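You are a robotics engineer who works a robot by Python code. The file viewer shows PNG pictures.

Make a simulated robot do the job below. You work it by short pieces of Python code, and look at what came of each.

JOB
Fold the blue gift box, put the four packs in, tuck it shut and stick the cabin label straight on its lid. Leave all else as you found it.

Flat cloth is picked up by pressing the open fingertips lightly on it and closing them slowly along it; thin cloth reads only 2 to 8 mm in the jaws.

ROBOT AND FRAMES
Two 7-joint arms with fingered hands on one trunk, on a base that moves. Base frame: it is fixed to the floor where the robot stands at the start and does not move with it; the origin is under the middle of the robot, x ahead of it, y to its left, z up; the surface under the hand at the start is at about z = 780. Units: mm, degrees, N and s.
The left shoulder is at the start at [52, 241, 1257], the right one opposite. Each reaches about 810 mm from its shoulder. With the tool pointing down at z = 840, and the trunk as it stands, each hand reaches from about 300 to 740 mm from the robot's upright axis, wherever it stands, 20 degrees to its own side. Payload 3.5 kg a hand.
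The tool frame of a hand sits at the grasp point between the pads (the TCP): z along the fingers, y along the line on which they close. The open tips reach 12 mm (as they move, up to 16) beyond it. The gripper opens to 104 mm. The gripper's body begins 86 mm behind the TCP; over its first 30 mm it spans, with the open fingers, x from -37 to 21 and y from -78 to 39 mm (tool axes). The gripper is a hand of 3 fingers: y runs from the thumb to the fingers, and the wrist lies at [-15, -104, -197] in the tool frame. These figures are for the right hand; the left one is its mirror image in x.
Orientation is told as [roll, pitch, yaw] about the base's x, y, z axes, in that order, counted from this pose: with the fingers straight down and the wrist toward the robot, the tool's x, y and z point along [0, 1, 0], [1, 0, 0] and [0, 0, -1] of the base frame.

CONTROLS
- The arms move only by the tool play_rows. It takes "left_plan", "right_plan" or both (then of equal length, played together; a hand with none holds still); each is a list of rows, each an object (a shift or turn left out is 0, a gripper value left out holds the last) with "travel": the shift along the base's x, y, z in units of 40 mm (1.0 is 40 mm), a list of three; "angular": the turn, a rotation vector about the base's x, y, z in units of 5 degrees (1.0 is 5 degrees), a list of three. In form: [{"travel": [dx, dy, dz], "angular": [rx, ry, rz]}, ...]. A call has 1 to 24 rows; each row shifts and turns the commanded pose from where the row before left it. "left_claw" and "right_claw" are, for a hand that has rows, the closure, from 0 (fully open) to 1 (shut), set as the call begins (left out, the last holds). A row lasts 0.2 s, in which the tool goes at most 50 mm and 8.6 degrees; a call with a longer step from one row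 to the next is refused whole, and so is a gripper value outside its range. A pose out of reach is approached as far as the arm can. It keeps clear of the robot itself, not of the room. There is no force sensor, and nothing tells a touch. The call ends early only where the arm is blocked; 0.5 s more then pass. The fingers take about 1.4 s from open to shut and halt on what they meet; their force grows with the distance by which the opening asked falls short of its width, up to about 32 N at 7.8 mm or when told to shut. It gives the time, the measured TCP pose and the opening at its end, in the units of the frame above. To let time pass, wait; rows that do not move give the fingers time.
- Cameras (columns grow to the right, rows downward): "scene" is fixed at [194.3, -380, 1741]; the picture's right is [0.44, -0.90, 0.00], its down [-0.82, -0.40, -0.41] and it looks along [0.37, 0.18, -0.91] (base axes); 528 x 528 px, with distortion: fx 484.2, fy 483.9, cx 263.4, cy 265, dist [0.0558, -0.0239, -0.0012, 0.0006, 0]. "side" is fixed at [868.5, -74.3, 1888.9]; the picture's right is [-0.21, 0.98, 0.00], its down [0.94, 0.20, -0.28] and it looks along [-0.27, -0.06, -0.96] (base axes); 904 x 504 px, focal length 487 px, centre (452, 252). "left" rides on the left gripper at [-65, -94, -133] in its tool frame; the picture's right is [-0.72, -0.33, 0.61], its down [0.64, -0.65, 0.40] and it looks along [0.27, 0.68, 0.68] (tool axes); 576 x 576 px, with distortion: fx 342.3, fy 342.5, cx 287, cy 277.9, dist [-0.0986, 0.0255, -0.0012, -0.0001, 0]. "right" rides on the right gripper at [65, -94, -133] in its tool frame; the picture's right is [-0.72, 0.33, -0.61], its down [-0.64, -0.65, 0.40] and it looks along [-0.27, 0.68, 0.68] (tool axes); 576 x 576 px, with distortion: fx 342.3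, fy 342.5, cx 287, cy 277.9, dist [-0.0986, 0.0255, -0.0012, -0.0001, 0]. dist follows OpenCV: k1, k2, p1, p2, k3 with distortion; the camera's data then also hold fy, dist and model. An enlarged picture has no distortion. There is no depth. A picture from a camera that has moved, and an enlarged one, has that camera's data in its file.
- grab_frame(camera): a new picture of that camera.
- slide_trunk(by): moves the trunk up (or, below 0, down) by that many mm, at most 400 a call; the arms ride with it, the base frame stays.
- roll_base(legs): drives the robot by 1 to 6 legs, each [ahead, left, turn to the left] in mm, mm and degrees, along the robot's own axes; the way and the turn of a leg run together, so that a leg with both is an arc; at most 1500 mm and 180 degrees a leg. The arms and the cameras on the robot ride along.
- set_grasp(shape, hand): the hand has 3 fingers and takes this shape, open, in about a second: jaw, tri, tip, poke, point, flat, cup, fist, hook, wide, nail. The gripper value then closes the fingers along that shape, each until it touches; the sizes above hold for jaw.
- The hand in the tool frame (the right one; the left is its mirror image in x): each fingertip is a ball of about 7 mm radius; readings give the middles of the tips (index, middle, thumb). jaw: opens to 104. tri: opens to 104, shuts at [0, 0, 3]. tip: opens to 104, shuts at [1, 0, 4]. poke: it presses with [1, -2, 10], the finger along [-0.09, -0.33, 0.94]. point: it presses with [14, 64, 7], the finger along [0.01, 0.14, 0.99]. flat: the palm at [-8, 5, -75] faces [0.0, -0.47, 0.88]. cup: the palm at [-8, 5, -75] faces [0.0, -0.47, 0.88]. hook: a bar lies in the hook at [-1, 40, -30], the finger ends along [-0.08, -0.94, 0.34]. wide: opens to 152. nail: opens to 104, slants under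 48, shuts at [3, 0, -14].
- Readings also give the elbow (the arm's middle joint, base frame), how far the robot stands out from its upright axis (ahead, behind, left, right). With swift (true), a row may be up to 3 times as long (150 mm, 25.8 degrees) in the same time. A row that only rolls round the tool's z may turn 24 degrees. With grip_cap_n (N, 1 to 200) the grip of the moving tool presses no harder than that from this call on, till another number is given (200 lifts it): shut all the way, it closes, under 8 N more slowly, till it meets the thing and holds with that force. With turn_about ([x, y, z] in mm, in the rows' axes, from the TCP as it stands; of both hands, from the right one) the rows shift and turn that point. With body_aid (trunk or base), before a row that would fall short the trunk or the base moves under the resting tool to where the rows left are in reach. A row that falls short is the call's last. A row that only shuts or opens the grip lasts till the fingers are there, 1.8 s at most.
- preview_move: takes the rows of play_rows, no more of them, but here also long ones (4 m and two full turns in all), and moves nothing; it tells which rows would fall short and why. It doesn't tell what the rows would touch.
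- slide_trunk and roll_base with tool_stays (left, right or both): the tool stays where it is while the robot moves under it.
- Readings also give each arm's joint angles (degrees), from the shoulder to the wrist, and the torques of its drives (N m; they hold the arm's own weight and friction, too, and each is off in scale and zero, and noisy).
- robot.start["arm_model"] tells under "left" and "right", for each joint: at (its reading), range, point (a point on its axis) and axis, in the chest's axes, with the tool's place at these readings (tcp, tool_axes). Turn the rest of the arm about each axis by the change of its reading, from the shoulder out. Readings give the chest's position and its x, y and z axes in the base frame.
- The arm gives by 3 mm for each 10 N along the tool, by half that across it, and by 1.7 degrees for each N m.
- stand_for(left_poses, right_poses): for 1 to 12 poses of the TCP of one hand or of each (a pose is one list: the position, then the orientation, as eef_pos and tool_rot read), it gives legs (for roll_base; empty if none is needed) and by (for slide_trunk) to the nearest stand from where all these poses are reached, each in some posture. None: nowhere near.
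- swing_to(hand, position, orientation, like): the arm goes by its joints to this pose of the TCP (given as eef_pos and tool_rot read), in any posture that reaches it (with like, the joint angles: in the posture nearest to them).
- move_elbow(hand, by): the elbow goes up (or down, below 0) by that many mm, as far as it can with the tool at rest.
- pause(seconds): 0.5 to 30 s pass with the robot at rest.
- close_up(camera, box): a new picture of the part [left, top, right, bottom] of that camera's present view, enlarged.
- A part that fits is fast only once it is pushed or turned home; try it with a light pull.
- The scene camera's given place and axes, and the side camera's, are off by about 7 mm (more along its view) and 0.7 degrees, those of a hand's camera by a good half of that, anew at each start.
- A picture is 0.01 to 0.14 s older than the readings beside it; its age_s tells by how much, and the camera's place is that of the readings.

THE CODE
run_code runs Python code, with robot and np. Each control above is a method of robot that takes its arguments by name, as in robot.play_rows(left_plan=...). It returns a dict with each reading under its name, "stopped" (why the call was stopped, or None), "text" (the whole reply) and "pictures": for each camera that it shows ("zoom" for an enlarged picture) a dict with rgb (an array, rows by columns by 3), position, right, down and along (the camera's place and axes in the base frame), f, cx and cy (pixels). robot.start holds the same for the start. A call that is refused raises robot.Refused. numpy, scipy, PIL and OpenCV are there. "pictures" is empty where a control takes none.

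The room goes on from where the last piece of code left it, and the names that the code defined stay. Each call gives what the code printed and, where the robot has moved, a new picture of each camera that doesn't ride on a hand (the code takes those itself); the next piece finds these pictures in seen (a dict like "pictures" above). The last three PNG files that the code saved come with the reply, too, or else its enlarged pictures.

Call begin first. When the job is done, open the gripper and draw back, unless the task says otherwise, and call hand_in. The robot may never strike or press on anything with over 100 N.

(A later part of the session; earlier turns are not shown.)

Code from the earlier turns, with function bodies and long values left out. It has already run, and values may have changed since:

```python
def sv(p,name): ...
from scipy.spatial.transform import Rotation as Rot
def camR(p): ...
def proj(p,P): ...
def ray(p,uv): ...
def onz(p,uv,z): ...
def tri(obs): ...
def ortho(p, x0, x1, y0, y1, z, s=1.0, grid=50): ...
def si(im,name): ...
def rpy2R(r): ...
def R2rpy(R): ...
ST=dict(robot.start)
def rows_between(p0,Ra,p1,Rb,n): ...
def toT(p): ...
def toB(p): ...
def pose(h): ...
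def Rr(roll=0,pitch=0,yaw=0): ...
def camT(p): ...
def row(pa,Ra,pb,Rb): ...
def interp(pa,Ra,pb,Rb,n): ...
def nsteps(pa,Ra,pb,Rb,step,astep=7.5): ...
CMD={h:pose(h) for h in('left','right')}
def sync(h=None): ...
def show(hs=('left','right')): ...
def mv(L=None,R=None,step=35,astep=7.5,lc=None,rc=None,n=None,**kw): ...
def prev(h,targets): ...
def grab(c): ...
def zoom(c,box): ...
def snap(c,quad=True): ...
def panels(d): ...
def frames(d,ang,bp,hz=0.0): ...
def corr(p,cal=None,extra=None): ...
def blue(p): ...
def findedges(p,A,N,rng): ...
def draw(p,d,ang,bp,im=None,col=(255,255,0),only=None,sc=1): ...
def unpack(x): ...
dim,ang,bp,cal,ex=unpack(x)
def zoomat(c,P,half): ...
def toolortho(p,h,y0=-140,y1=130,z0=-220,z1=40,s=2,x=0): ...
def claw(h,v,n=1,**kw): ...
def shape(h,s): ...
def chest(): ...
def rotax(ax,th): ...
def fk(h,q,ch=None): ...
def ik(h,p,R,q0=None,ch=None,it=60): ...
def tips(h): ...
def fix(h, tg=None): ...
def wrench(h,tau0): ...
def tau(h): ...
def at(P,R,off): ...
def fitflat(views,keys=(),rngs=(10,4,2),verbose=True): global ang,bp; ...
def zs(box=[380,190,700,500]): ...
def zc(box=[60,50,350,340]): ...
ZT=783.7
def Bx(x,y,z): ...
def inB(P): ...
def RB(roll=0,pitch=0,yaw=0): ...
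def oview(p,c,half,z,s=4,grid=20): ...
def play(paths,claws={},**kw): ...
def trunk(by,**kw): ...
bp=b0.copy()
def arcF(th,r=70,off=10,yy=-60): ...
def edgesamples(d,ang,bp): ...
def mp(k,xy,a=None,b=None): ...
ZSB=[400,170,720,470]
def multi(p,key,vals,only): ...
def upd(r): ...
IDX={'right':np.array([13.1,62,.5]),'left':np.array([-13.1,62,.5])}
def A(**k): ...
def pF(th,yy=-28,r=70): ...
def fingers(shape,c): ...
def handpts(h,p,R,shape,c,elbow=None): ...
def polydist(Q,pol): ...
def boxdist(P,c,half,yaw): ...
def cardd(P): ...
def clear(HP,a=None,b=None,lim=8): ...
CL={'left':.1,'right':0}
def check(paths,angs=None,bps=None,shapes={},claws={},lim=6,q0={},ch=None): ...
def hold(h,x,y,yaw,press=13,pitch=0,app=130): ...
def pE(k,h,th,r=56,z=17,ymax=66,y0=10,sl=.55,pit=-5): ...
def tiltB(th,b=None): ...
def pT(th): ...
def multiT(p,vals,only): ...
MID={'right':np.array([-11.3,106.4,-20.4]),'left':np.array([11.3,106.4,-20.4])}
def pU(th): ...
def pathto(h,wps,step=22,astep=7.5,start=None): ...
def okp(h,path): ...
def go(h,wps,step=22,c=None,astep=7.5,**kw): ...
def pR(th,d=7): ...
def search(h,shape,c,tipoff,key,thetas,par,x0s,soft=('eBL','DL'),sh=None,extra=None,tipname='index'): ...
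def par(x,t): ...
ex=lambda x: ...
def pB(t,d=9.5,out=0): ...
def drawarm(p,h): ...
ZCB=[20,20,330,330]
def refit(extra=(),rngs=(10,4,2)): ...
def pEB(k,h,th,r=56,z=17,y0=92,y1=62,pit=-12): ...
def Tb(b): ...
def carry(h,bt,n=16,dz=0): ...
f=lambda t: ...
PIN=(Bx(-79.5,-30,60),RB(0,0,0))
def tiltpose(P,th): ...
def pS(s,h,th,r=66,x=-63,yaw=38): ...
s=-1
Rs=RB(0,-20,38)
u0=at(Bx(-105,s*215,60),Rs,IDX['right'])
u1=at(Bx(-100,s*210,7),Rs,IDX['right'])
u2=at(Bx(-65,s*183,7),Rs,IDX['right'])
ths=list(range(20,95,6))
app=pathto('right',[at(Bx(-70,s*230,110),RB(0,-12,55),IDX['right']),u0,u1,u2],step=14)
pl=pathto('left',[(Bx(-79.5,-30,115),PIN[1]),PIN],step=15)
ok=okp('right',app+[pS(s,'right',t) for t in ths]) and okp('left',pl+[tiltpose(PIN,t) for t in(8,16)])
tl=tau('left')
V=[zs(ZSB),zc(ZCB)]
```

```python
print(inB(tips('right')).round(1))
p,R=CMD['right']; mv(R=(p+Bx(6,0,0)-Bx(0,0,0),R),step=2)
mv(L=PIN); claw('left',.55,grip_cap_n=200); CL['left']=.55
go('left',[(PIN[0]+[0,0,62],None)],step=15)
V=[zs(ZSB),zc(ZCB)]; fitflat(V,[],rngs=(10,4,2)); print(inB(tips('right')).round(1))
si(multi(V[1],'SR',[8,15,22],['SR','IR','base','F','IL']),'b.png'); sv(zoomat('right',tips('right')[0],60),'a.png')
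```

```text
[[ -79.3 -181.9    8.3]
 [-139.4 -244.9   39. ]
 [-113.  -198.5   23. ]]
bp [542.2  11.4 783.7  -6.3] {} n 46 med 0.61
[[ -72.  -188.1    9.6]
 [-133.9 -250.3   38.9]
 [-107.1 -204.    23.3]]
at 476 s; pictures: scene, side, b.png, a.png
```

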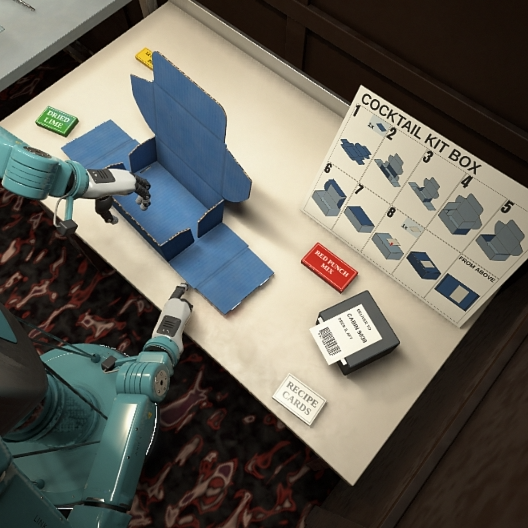

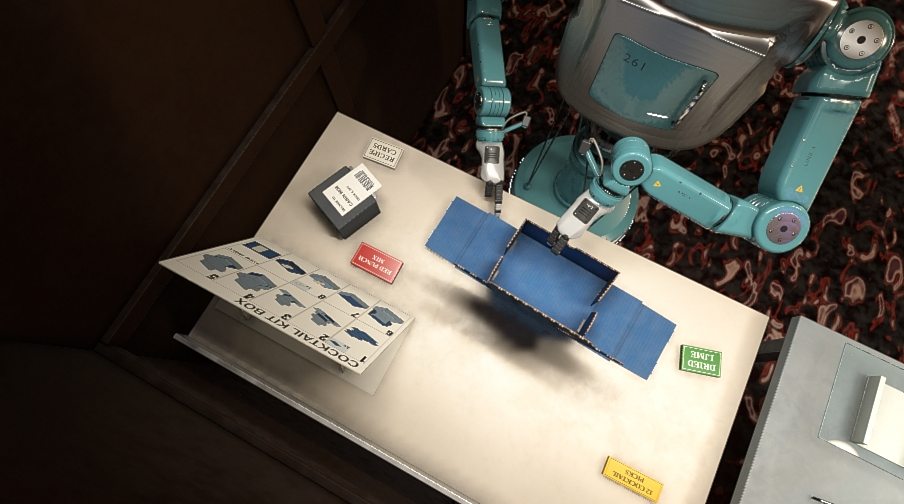

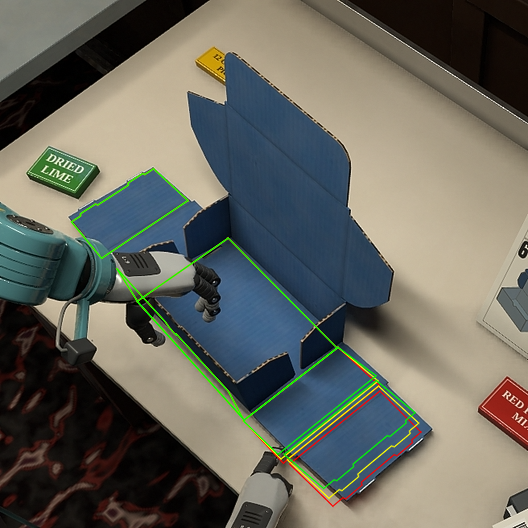

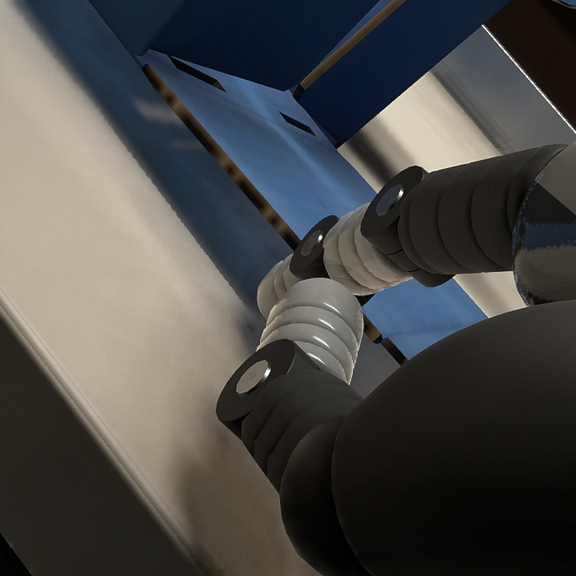

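```python
go('left',[(Bx(-20,15,135),RB(0,0,-35))],c=.25)
mv(L=(Bx(-15,15,45),None),step=15); mv(L=(Bx(-15,15,14),None),step=5); tl=tau('left'); mv(L=(Bx(-15,15,-1),None),step=4); print(wrench('left',tl))
V=[zs(ZSB),zc(ZCB)]; SKIP={'F','eFL','eFR','B','lid','T','DL','DR','eBL','eBR'}; ang['SR']=15; fitflat(V,['SR','IR'],rngs=(10,4,2)); print(inB(tips('right')).round(1))
si(draw(V[1],dim,ang,bp),'b.png'); sv(zoomat('right',tips('right')[0],60),'a.png')
```

```text
[ 0.39905511  0.64998403 14.46314678]
bp [550.4   7.2 783.7  -4. ] {'SR': 1.0, 'IR': -1.6} n 92 med 0.13
[[ -88.1 -181.8    9.4]
 [-153.8 -241.1   38.9]
 [-124.9 -196.1   23.3]]
at 483 s; pictures: scene, side, b.png, a.png
```

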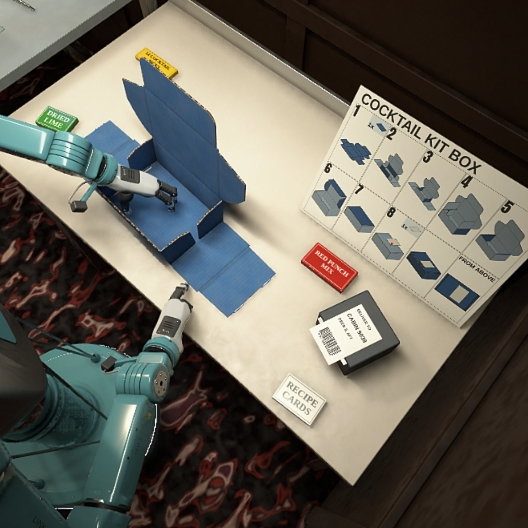

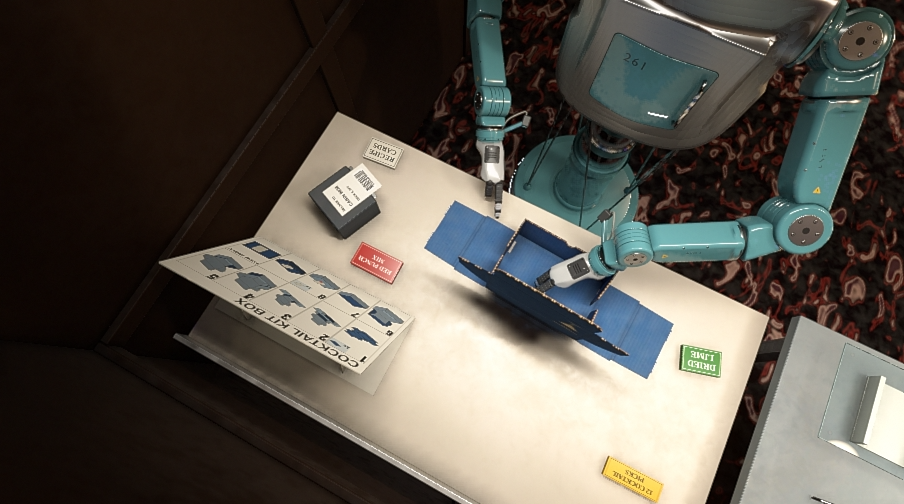

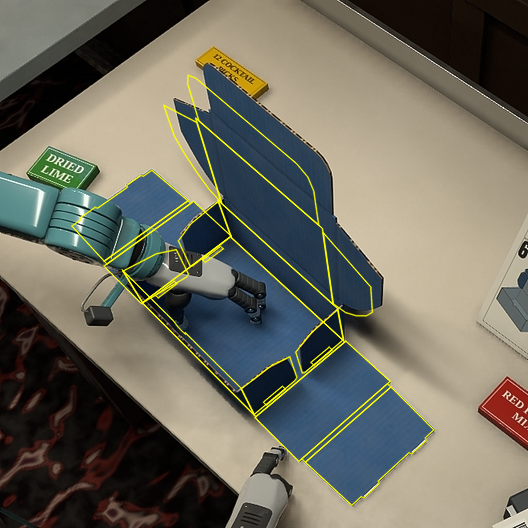

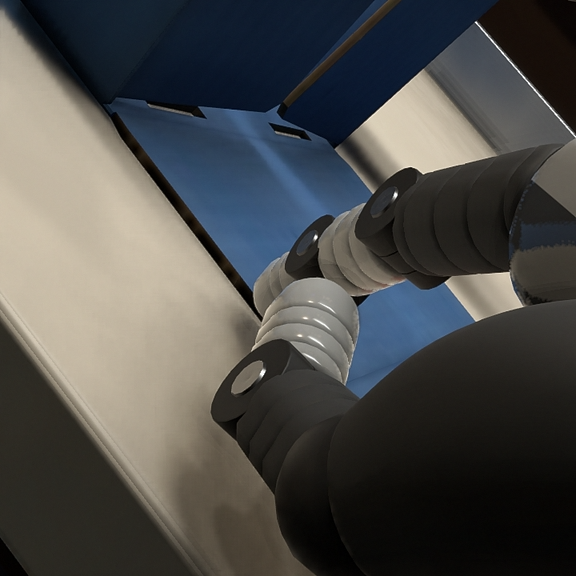

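```python
ang['SR']=0; ang['IR']=0; ang['B']=88.5; ang['lid']=-5
p,R=CMD['right']; go('right',[(p+Bx(-45,-35,25)-Bx(0,0,0),R)],step=15)
shape('right','flat'); claw('right',0); CL['right']=0; print(ST['right_fingertips'])
mv(L=(Bx(-15,15,25),None),step=6)
go('left',[(Bx(-25,15,125),None),(Bx(-79,-40,120),RB(0,0,0))],step=18,c=.5)
V=refit(())
PIN=(Bx(-80,-40,58),RB(0,0,0))
def pS(s,h,th,r=64,x=-52,yaw=30):
    k='SL' if s>0 else 'SR'
    return at(mp(k,(x,s*(117.7+r),-9.5),A(**{k:th})),RB(0,-24+np.clip(th-20,0,60)*.15,-s*yaw),MID[h])
Rs=RB(0,-24,30)
u1=at(Bx(-100,s*208,10),Rs,MID['right']); u2=at(Bx(-54,s*182,10),Rs,MID['right'])
app=pathto('right',[(u1[0]+[0,0,15],Rs),u1],step=14); ins=interp(*u1,*u2,6)
check({'right':app+ins,'left':[tiltpose(PIN,14)]},[A()],[tiltB(14)],claws={'left':1},lim=8); print(okp('right',app+ins))
ths=list(range(20,95,6))
check({'right':[pS(s,'right',t) for t in ths],'left':[PIN]},[A(SR=t) for t in ths],claws={'left':1},lim=8); print(okp('right',app+[pS(s,'right',t) for t in ths]))
```

```text
[[12.3, 96.2, -23.7], [-10.7, 105.2, -20.5], [41.4, 57.2, -47.1]]
bp [551.1   6.9 783.7  -3.9] {} n 105 med 0.19
Lindextip-F -2@0; Lmiddletip-F -2@0; Lindex3-F -2@0; Lindex2-F -2@0; Lthumbtip-F -0@0; Rindextip-table 0@5; Rmiddletip-table 3@5; Lthumb3-F 5@0; Lthumb2-F 7@0; Rindex3-table 8@5; Rindex2-table 8@5; Rmiddle2-SR 8@11
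q end {'right': [-16.0, 37.0, -24.0, 107.0, 1.0, -11.0, 23.0], 'left': [66.0, 8.0, -79.0, 92.0, 38.0, -90.0, 74.0]}
True
Rindextip-SR -7@5; Rindextip-eFR -6@11; Rindextip-F -5@12; Rmiddle2-SR -5@0; Rmiddle3-SR -3@0; Rmiddle2-GR -3@0; Lmiddletip-F -2@0; Lindextip-F -2@0; Lindex3-F -2@0; Lindex2-F -2@0; Rmiddletip-SR -0@0; Lthumbtip-F 0@0; Rmiddletip-eFR 1@12; Rmiddle2-IR 2@1; Rmiddle3-GR 3@0; Rindex3-F 3@12; Rindex2-F 3@12; Rindextip-table 3@0; Rindex3-eFR 4@12; Rindex2-eFR 4@12; Rindex3-SR 4@10; Rindex2-SR 4@10; Rmiddle1-SR 5@0; Lthumb3-F 5@0; Rmiddletip-table 6@0; Lthumb2-F 7@0; Rmiddle1-GR 8@0; Rmiddle1-IR 8@0; Rmiddle3-eFR 8@12; Rmiddle2-eFR 8@12
q end {'right': [-8.0, 36.0, -30.0, 126.0, 3.0, -43.0, 24.0], 'left': [56.0, 11.0, -84.0, 101.0, 14.0, -89.0, 81.0]}
True
at 491 s; pictures: scene, side, 688_zoom.png, 689_zoom.png
```

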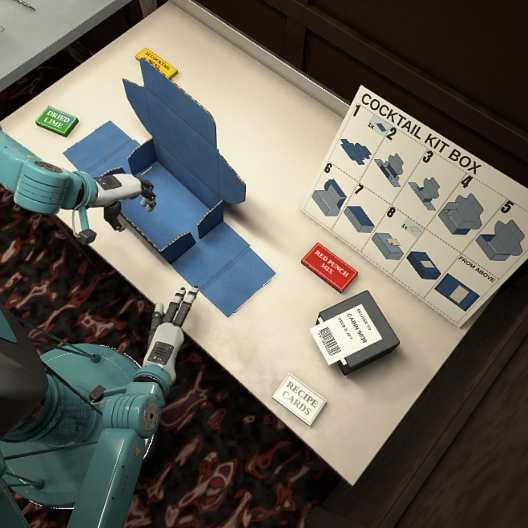

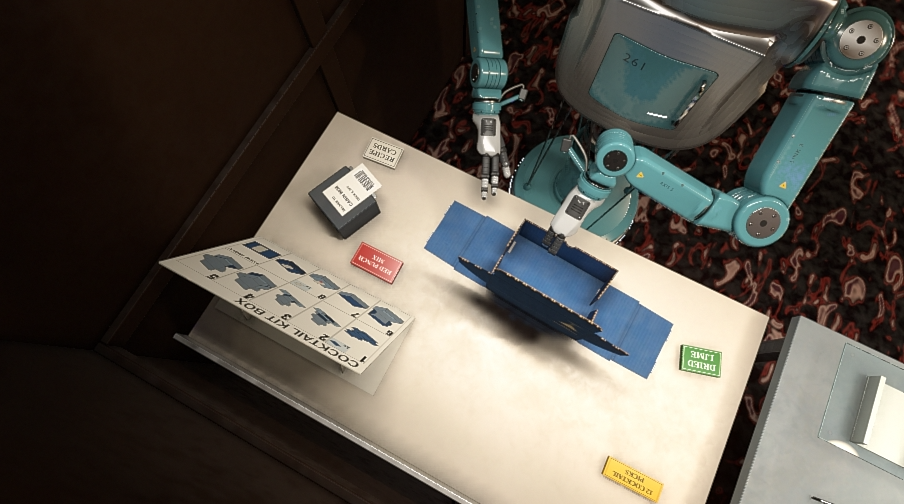

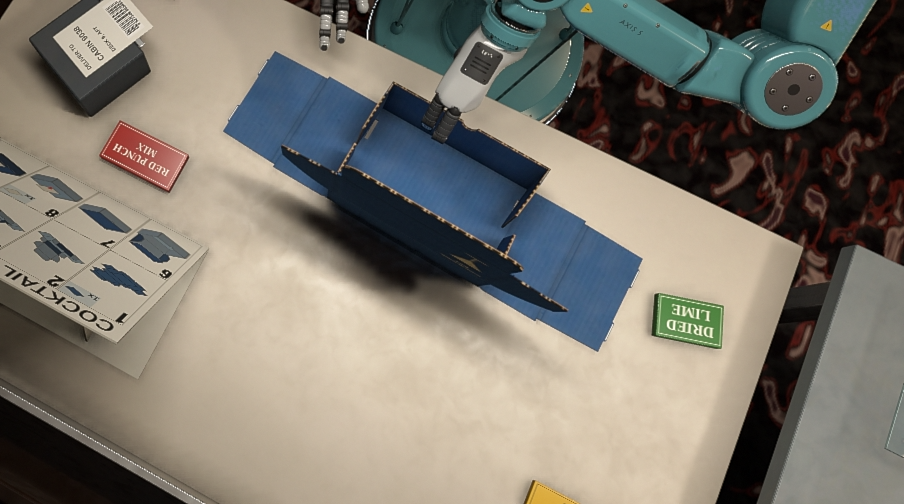

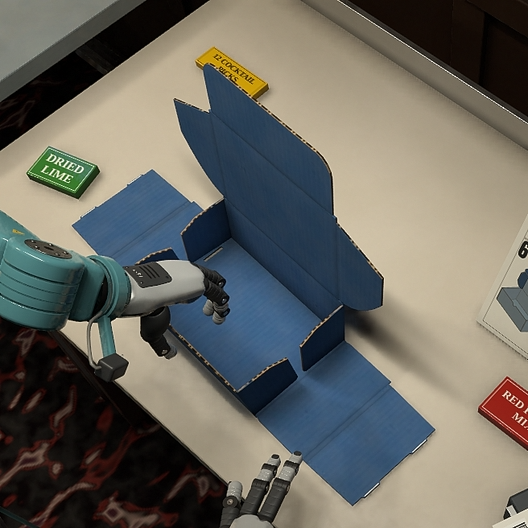

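```python
go('left',[(Bx(-80,-40,115),PIN[1]),PIN],step=15); claw('left',1,grip_cap_n=24); CL['left']=1; print(ST['left_fingertips'])
play({'right':app})
play({'left':[tiltpose(PIN,t) for t in range(2,16,2)]+[tiltpose(PIN,15)]})
play({'right':ins}); a=grab('right')
play({'left':[tiltpose(PIN,t) for t in range(14,-1,-2)]})
tl=tau('left'); mv(L=(PIN[0]-[0,0,5],PIN[1]),step=2); print(wrench('left',tl),ST['left_fingertips'])
V=[zs(ZSB),zc(ZCB)]; ang['SR']=20; fitflat(V,['SR','IR'],rngs=(12,5,2)); print(inB(tips('right')).round(1))
si(draw(V[1],dim,ang,bp),'b.png'); si(np.hstack([a['rgb'],grab('right')['rgb']]).astype('uint8'),'a.png')
```

```text
[[-4.7, 4.0, 3.1], [11.3, 4.1, 4.0], [0.0, -8.9, 2.7]]
[-1.94893826  2.03817555  8.9885693 ] [[-1.4, 3.8, 2.1], [12.7, 3.5, 3.4], [2.6, -7.8, 2.4]]
bp [542.4  16.7 783.7   1.7] {'SR': 20.9, 'IR': -0.1} n 60 med 0.28
[[ -83.3 -170.9   10.4]
 [ -63.6 -187.6   10.1]
 [-136.2 -163.2   15.4]]
at 504 s; pictures: scene, side, b.png, a.png
```

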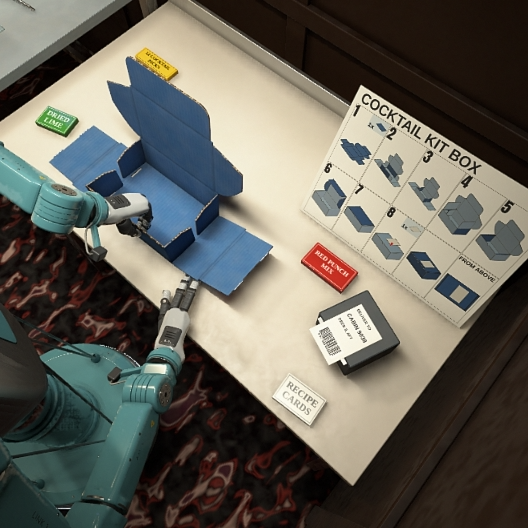

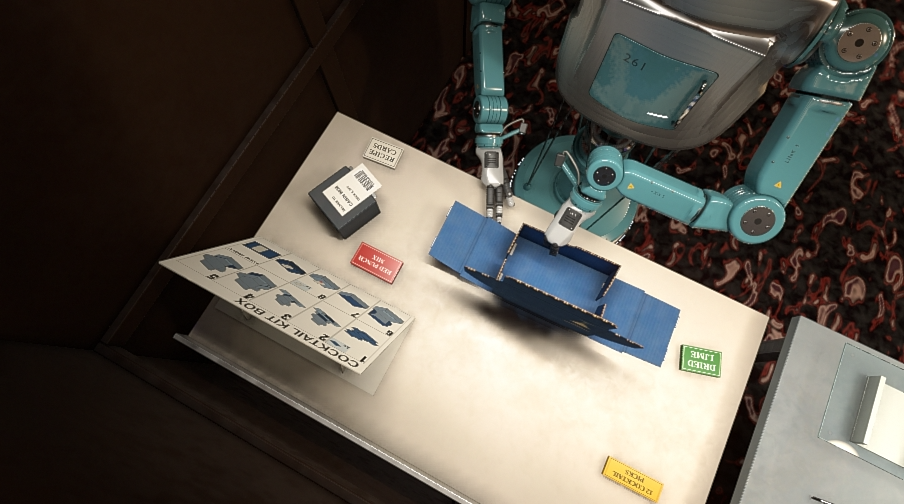

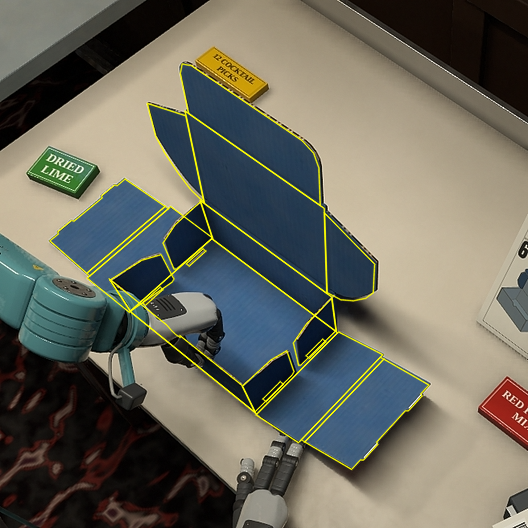

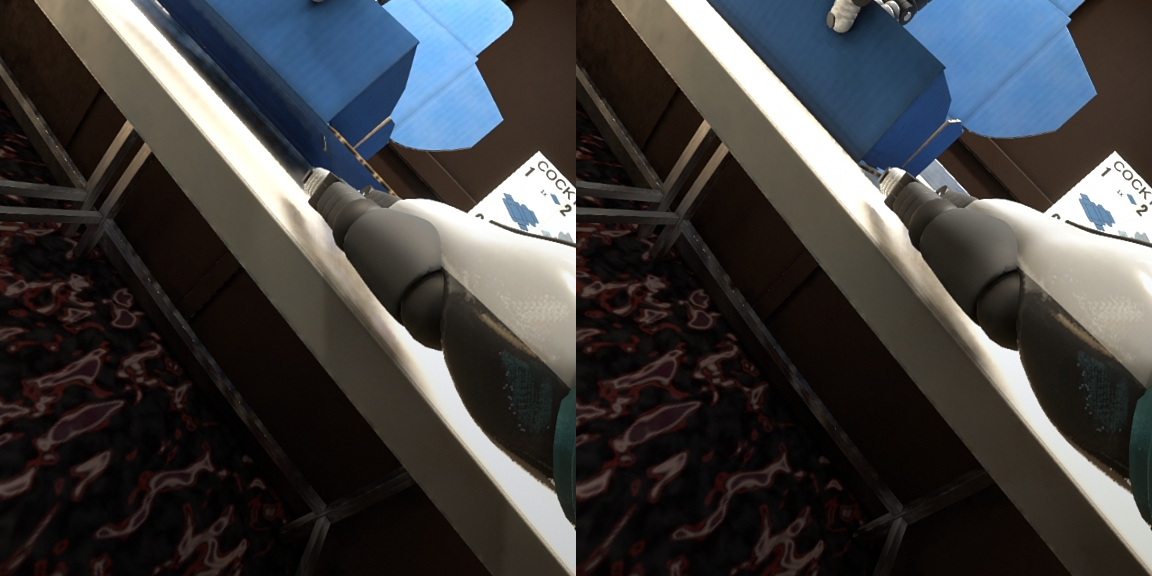

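```python
path=[pS(s,'right',t,r=68,x=-62+min(6,(t-20)*.3),yaw=25) for t in range(20,57,4)]
print(inB(path[0][0]+path[0][1]@MID['right']).round(1))
play({'right':pathto('right',[path[0]],step=4)+path[1:5]})
V=[zs(ZSB),zc(ZCB)]; ang['SR']=38; fitflat(V,['SR','IR'],rngs=(12,5,2)); print(inB(tips('right')).round(1))
path=[pS(s,'right',t,r=68,x=-56,yaw=25) for t in range(40,57,4)]
play({'right':path})
V=[zs(ZSB),zc(ZCB)]; ang['SR']=58; fitflat(V,['SR','IR'],rngs=(12,5,2)); print(inB(tips('right')).round(1))
si(draw(V[1],dim,ang,bp),'b.png')
```

```text
[ -62.  -184.9   14.3]
bp [546.5  19.1 783.7   3.8] {'SR': 37.6, 'IR': 1.7} n 97 med 0.19
[[ -87.9 -161.6   34.4]
 [ -69.8 -178.9   31.7]
 [-140.8 -152.3   40.7]]
bp [550.1  22.3 783.7   5.7] {'SR': 54.5, 'IR': 2.5} n 101 med 0.15
[[ -84.5 -150.3   53.2]
 [ -66.2 -165.7   50.5]
 [-137.  -139.9   61.9]]
at 507 s; pictures: scene, side, b.png
```

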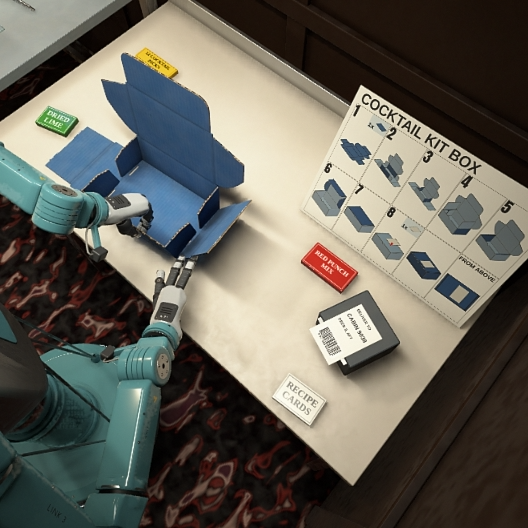

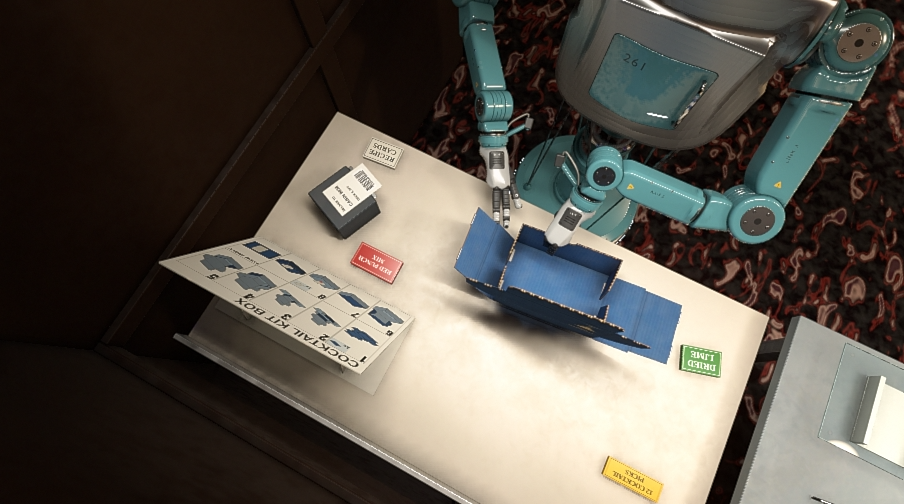

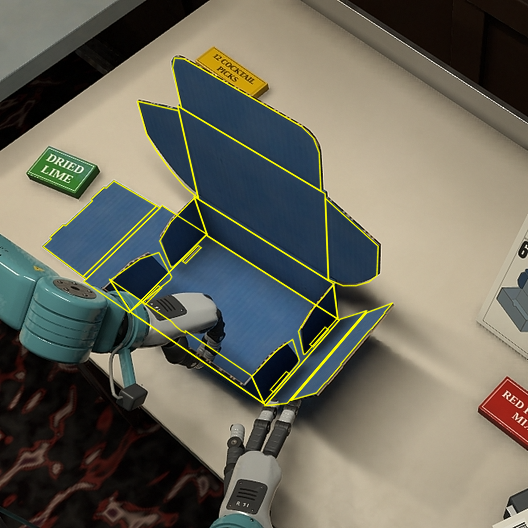

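```python
play({'right':[pS(s,'right',t,r=68,x=-56,yaw=25) for t in range(50,20,-5)]})
p,R=CMD['right']; go('right',[(p+Bx(-60,-35,8)-Bx(0,0,0),R)],step=15)
mv(L=(PIN[0]+[0,0,1],PIN[1]))
V=[zs(ZSB),zc(ZCB)]; ang['SR']=32; ang['IR']=0; fitflat(V,['SR','IR'],rngs=(12,5,2))
print(inB(tips('left')).round(1),R2rpy(pose('left')[1]))
bt=[588,50,ZT,-18]; pth=carry('left',bt,20,2)
print(okp('left',pth))
play({'left':pth}); bp[:]=bt; bp[3]=-14
ZSB=[400,190,720,490]; ZCB=[20,0,330,310]
V=[zs(ZSB),zc(ZCB)]; fitflat(V,[],rngs=(25,12,5,2)); si(draw(V[0],dim,ang,bp),'a.png'); si(draw(V[1],dim,ang,bp),'b.png')
```

```text
bp [543.2  18.3 783.7   4.3] {'SR': 26.9, 'IR': 0.2} n 91 med 0.26
[[-75.7 -46.1  57.5]
 [-74.6 -29.8  57.7]
 [-87.2 -36.8  58.3]] [-0.2  0.2 -3.9]
True
bp [587.3  49.4 783.7 -17.7] {} n 87 med 0.37
at 517 s; pictures: scene, side, a.png, b.png
```

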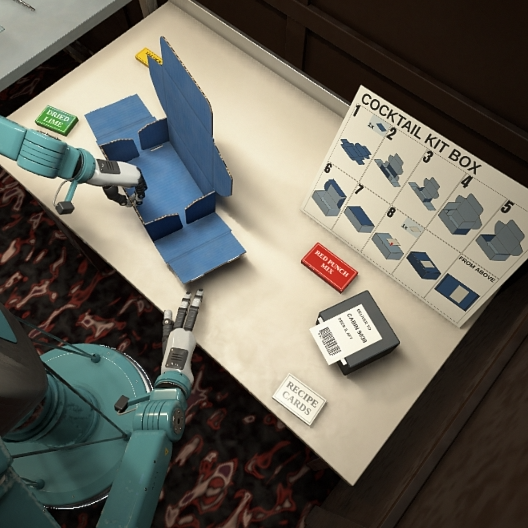

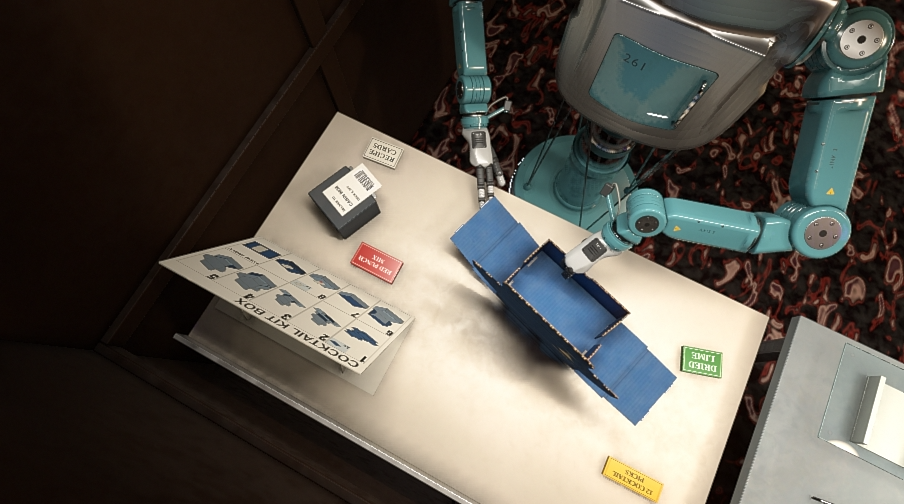

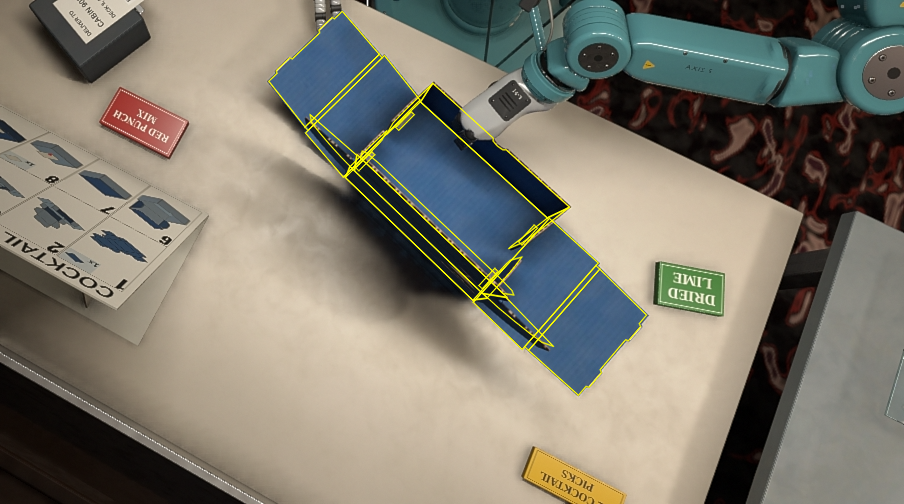

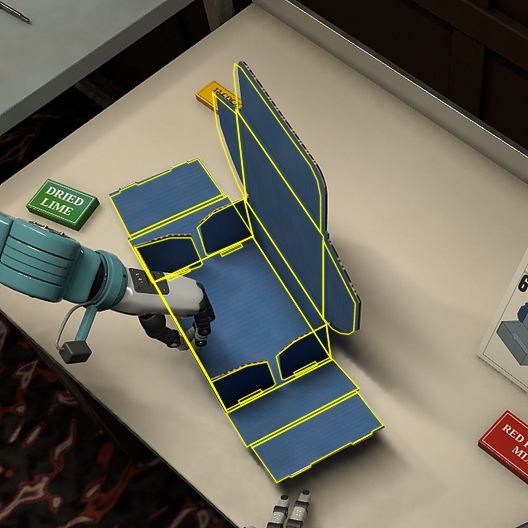

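```python
show()
p,R=CMD['left']; mv(L=(p-[0,0,3],R)); claw('left',.55,grip_cap_n=200); CL['left']=.55
go('left',[(p+[0,0,65],R)],step=15)
V=[zs(ZSB),zc(ZCB),grab('right')]; fitflat(V,['SR','IR'],rngs=(10,4,2))
si(draw(V[0],dim,ang,bp),'a.png'); si(draw(V[1],dim,ang,bp),'b.png'); print(chest()[0])
```

```text
left p [501.9  35.1 847.5] rpy [ -0.1   0.2 -26.2] err [ 0.4 -0.8  2.8] open 0.1 q [60.4, 28.2, -82.1, 105.5, 27.6, -65.9, 55.8] el [ 320.  358. 1067.]
right p [ 371.8 -241.7  753. ] rpy [  0.3 -22.9  30.5] err [-1.7  0.9  1.9] open 0.0 q [-22.5, 49.1, -20.1, 111.5, 13.0, -5.3, 18.3] el [  18. -459. 1034.]
bp [585.7  50.2 783.7 -16.1] {'SR': 30.4, 'IR': -11.5} n 93 med 0.15
[7.34844255e+01 8.48065973e-01 1.22940000e+03]
at 520 s; pictures: scene, side, a.png, b.png
```

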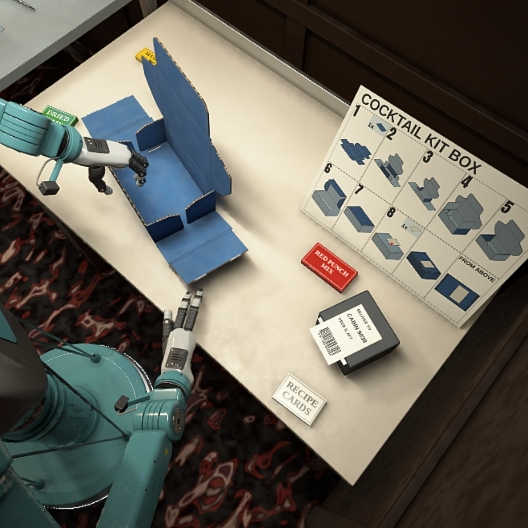

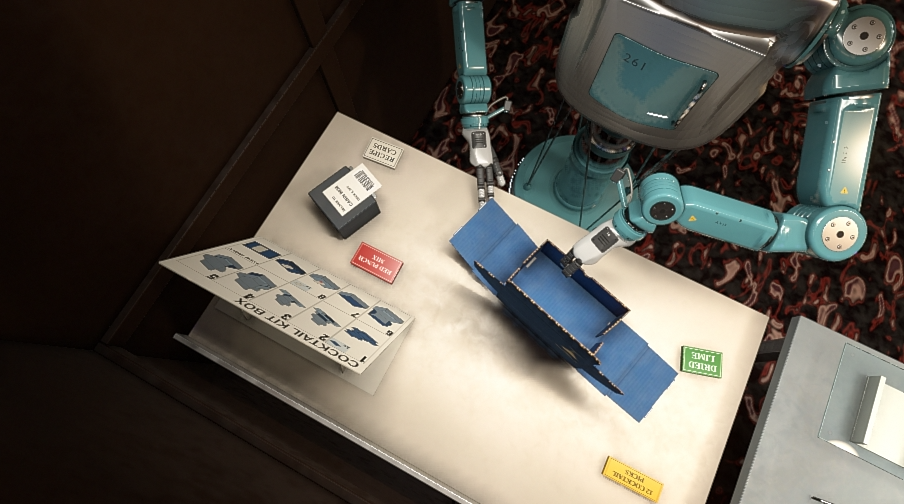

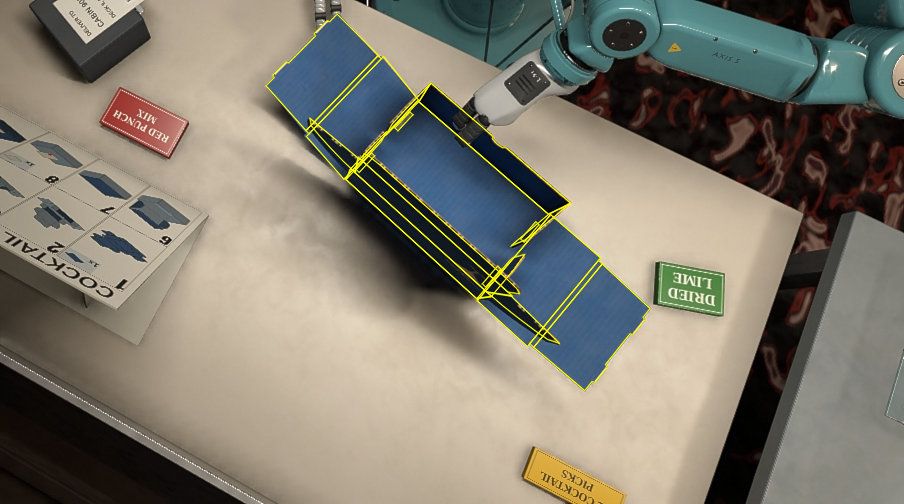

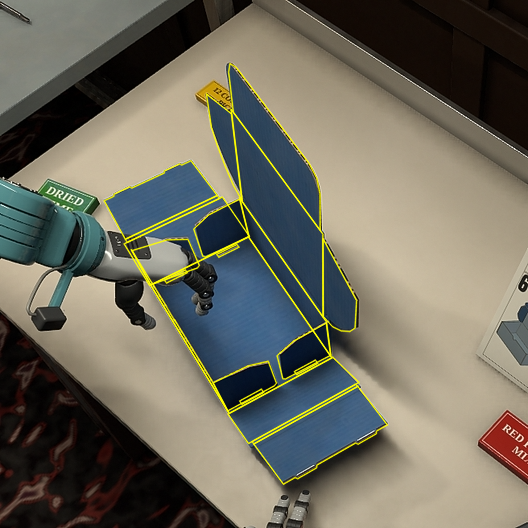

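```python
claw('left',.3); CL['left']=.3
LHp=[(Bx(-8,52,z),RB(0,0,-30)) for z in(130,90,50,12)]
check({'left':LHp},lim=12); print(okp('left',pathto('left',LHp)))
hold('left',-8,52,-30,press=14)
ang['IR']=-3; ang['SR']=28
V=[zs(ZSB),zc(ZCB)]; fitflat(V,['SR','IR'],rngs=(8,4,2))
FI={'right':np.array([12.3,96,-23.8]),'left':np.array([-12.3,96,-23.8])}
def pS(s,h,th,r=62,x=-50,d=9.5):
    k='SL' if s>0 else 'SR'; u=np.clip((th-28)/45,0,1)
    return at(mp(k,(x,s*(117.7+r),-d),A(**{k:th})),RB(0,-24+6*u,-s*(32+22*u)),FI[h])
s=-1; ths=list(range(26,95,4))
p,R=pS(s,'right',26)
app=pathto('right',[(p+Bx(-55,-25,0)-Bx(0,0,0),R),(p,R)],step=10)
check({'right':app+[pS(s,'right',t) for t in ths]},[A()]*len(app)+[A(SR=max(t,28)) for t in ths],lim=8); print(len(app),okp('right',app+[pS(s,'right',t) for t in ths]))
```

```text
Lmiddletip-base 1@3; Lindextip-base 2@3; Lthumbtip-base 2@3; Lmiddletip-table 3@3; Lindextip-table 4@3; Lthumbtip-table 5@3
q end {'left': [61.0, 28.0, -78.0, 74.0, 63.0, -39.0, -1.0]}
True
hold left [-6.5 49.3 10.9] [-2.1 -1.  18.4]
bp [585.6  50.1 783.7 -16. ] {'SR': 24.5, 'IR': 4.3} n 77 med 0.14
Lthumbtip-table -8@0; Lindextip-table -7@0; Lmiddletip-table -7@0; Lthumbtip-base -5@0; Lindextip-base -4@0; Rindex2-SR -3@16; Lmiddletip-base -2@0; Rmiddle2-IR -1@16; Rmiddle1-IR -1@16; Rindex3-SR -1@16; Rindex2-GR -1@16; Lmiddle2-base -0@0; Rmiddle2-GR 0@16; Rindextip-eFR 0@34; Rmiddle3-GR 1@16; Rindextip-SR 1@16; Rmiddle3-SR 1@16; Rmiddle2-SR 1@16; Rindex1-SR 2@16; Rmiddle3-IR 2@16; Rindex2-IR 2@16; Lmiddle2-table 2@0; Rindex3-GR 3@15; Rmiddletip-eFR 3@34; Rmiddletip-SR 3@16; Rmiddletip-GR 4@16; Rindex1-GR 5@16; Rindex1-IR 5@16; Lindex3-base 6@0; Lindex2-base 6@0; Rmiddle1-GR 6@16; Rmiddletip-IR 6@15; Rindextip-GR 7@14; Rindex3-IR 8@15; Lindex3-table 8@0; Lindex2-table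 8@0
q end {'right': [11.0, 42.0, -44.0, 114.0, 16.0, -33.0, 20.0]}
17 True
at 526 s; pictures: scene, side, 737_zoom.png, 738_zoom.png
```

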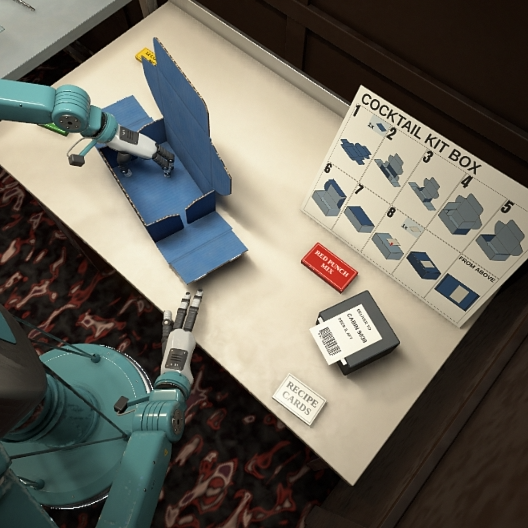

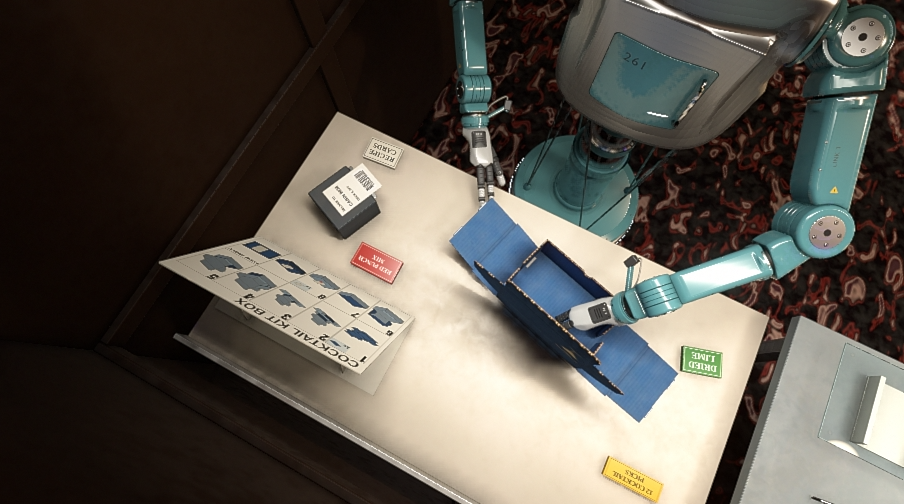

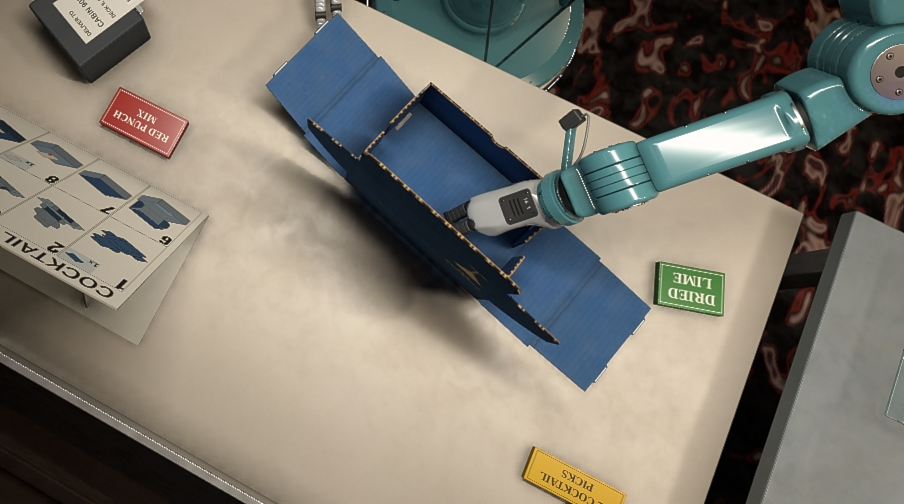

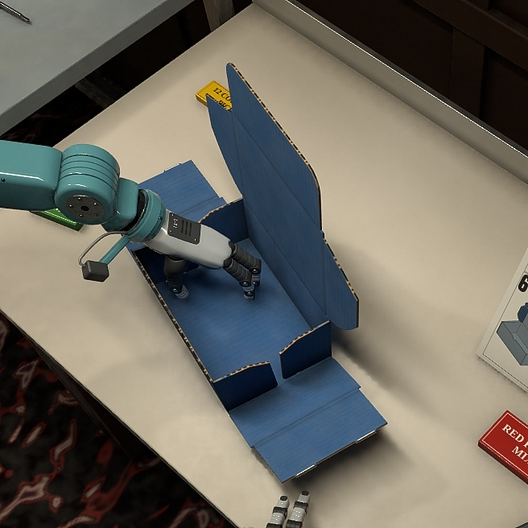

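```python
ang['SR']=25; ang['IR']=1
p,R=pS(s,'right',21,x=-56)
app=pathto('right',[(p+Bx(-55,-25,0)-Bx(0,0,0),R),(p,R)],step=10)
path=[pS(s,'right',t,x=-56+min(6,(t-21)*.4)) for t in list(range(25,90,4))+[91]]
play({'right':app}); a=grab('right'); play({'right':path[:9]}); b=grab('right'); play({'right':path[9:]})
c=grab('right'); l=grab('left'); ang['SR']=90; ang['IR']=0
SKIP={'F','eFL','eFR','B','lid','T','DL','DR','eBL','eBR','IR'}
V=[zs(ZSB),zc(ZCB)]; fitflat(V,[],rngs=(8,4,2))
si(np.hstack([draw(c,dim,ang,bp,only=['SR','IR','GR','F','base']),draw(l,dim,ang,bp,only=['SR','IR','GR','F','base','B'])]),'a.png')
si(draw(zoomat('scene',Bx(0,-110,70),130),dim,ang,bp,only=['SR','IR','GR','F','base']),'b.png'); si(draw(zoomat('side',Bx(0,-110,70),130),dim,ang,bp,only=['SR','IR','GR','F','base']),'c.png')
```

```text
bp [585.3  50.3 783.7 -16.2] {} n 45 med 0.18
at 535 s; pictures: scene, side, a.png, b.png, c.png
```

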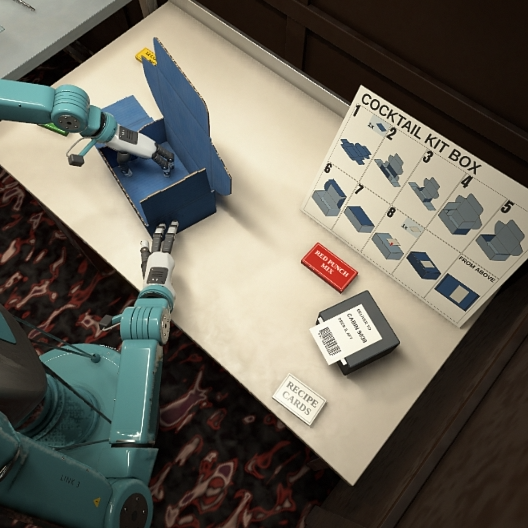

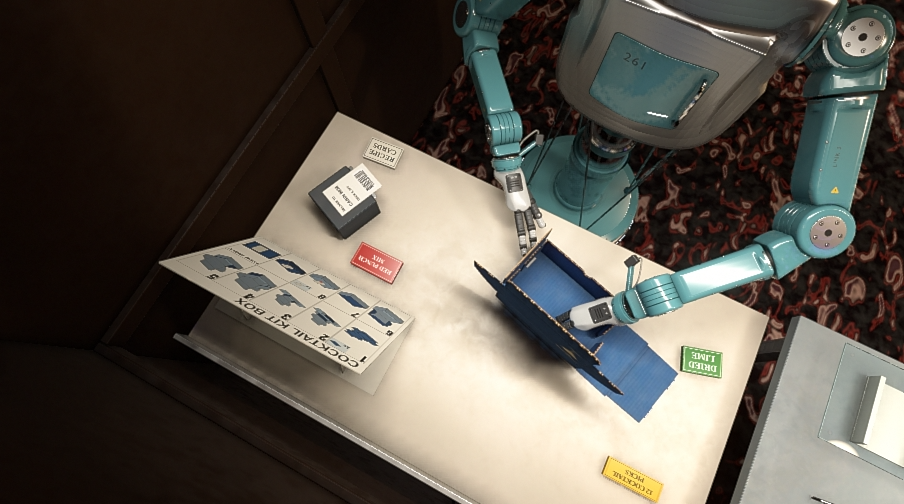

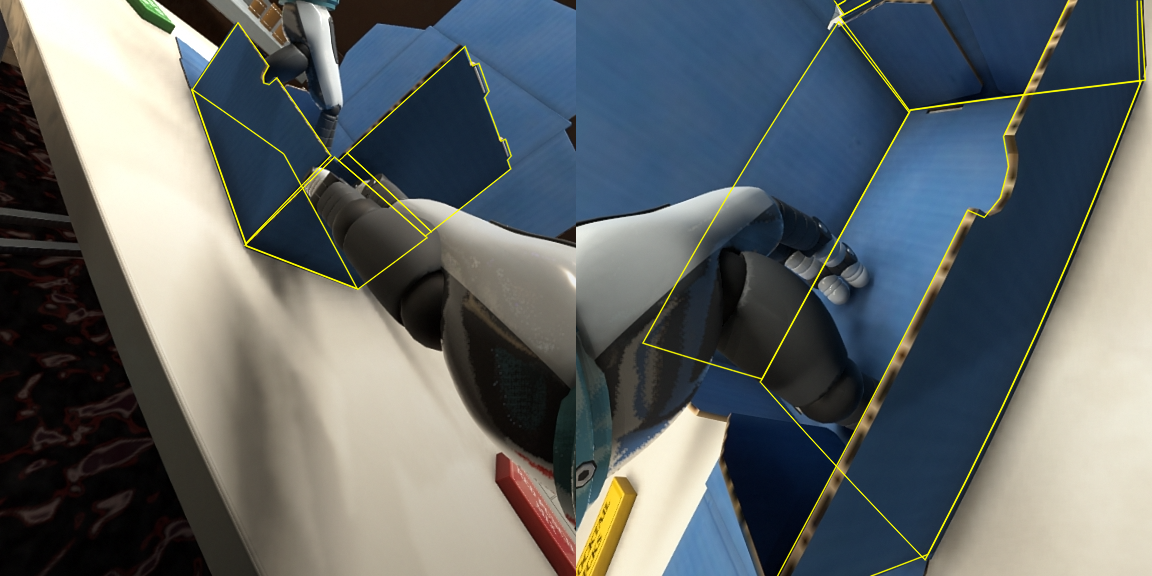

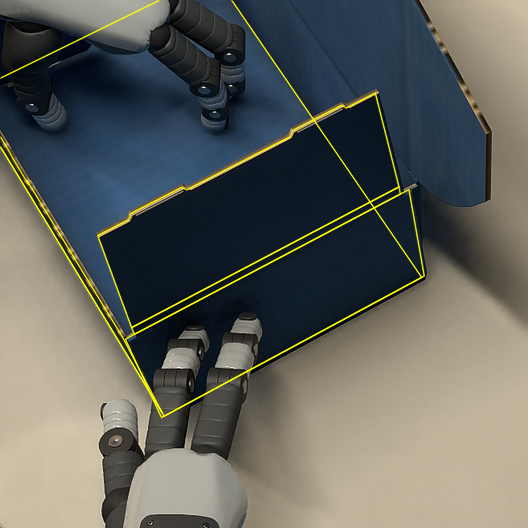

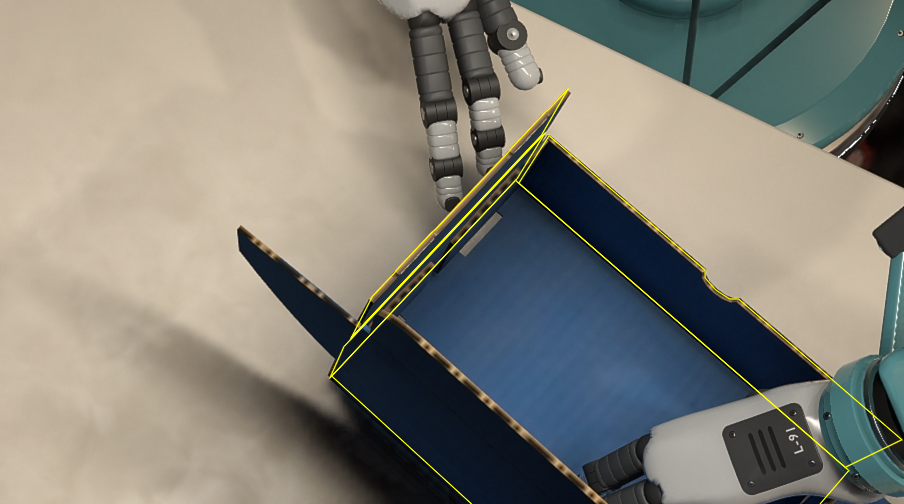

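```python
play({'right':[pS(s,'right',t,x=-50) for t in range(85,44,-5)]})
SKIP={'F','eFL','eFR','B','lid','T','DL','DR','eBL','eBR'}
ang['SR']=58; ang['B']=87.5; ang['lid']=-4
V=[zs(ZSB),zc(ZCB)]; fitflat(V,['SR'],rngs=(12,5,2))
si(draw(V[1],dim,ang,bp),'b.png')
def AS(s,S,C):
    n='L' if s>0 else 'R'; return A(**{'S'+n:S,'G'+n:C/2,'I'+n:C/2})
def pI(s,h,S,C,r=56,x=-8,d=9.5,yaw=78,pit=-18):
    n='L' if s>0 else 'R'
    return at(mp('I'+n,(x,s*(208.1+r),-d),AS(s,S,C)),RB(0,pit,-s*yaw),MID[h])
S0_=ang['SR']
STS=[(S0_-3,0),(S0_+1,3),(S0_+5,9),(66,17),(71,27),(75,38),(79,50),(82,62),(83,74),(83,85),(81,96),(79,106),(77,114),(75,122)]
p,R=pI(s,'right',*STS[0],d=25)
p0,R0_=CMD['right']
app=pathto('right',[(p0+Bx(0,-45,0)-Bx(0,0,0),R0_),(p,R)],step=14)
path=[pI(s,'right',*q) for q in STS]
check({'right':app+path},[A()]*len(app)+[AS(s,max(q[0],S0_),q[1]) for q in STS],lim=8); print(len(app),okp('right',app+path))
```

```text
bp [586.2  50.  783.7 -16. ] {'SR': 55.4} n 76 med 0.18
Lthumbtip-table -8@0; Lindextip-table -7@0; Lmiddletip-table -7@0; Rindextip-IR -5@25; Lthumbtip-base -5@0; Rthumbtip-IR -5@25; Lindextip-base -4@0; Rthumb3-GR -3@25; Rthumb3-IR -3@25; Lmiddletip-base -2@0; Rmiddletip-IR -2@23; Rthumbtip-GR -2@25; Rindex3-IR -2@25; Rindex2-IR -2@25; Lmiddle2-base -0@0; Rthumbtip-eFR 2@25; Rindex1-IR 2@25; Lmiddle2-table 2@0; Rthumb3-SR 3@25; Rthumb2-GR 3@25; Rmiddle3-IR 3@25; Rmiddle2-IR 3@25; Rindex2-eFR 3@25; Rindex1-GR 4@25; Rthumb2-IR 5@25; Rthumbtip-F 5@25; Rthumbtip-SR 5@25; Rthumb2-SR 5@25; Lindex3-base 6@0; Lindex2-base 6@0; Rindex2-GR 6@25; Rmiddle1-IR 6@25; Rindex3-eFR 6@25; Rmiddle1-GR 7@25; Lindex3-table 8@0; Lindex2-table 8@0
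q end {'right': [76.0, 44.0, -113.0, 95.0, -24.0, 1.0, 91.0]}
12 True
at 537 s; pictures: scene, side, b.png
```

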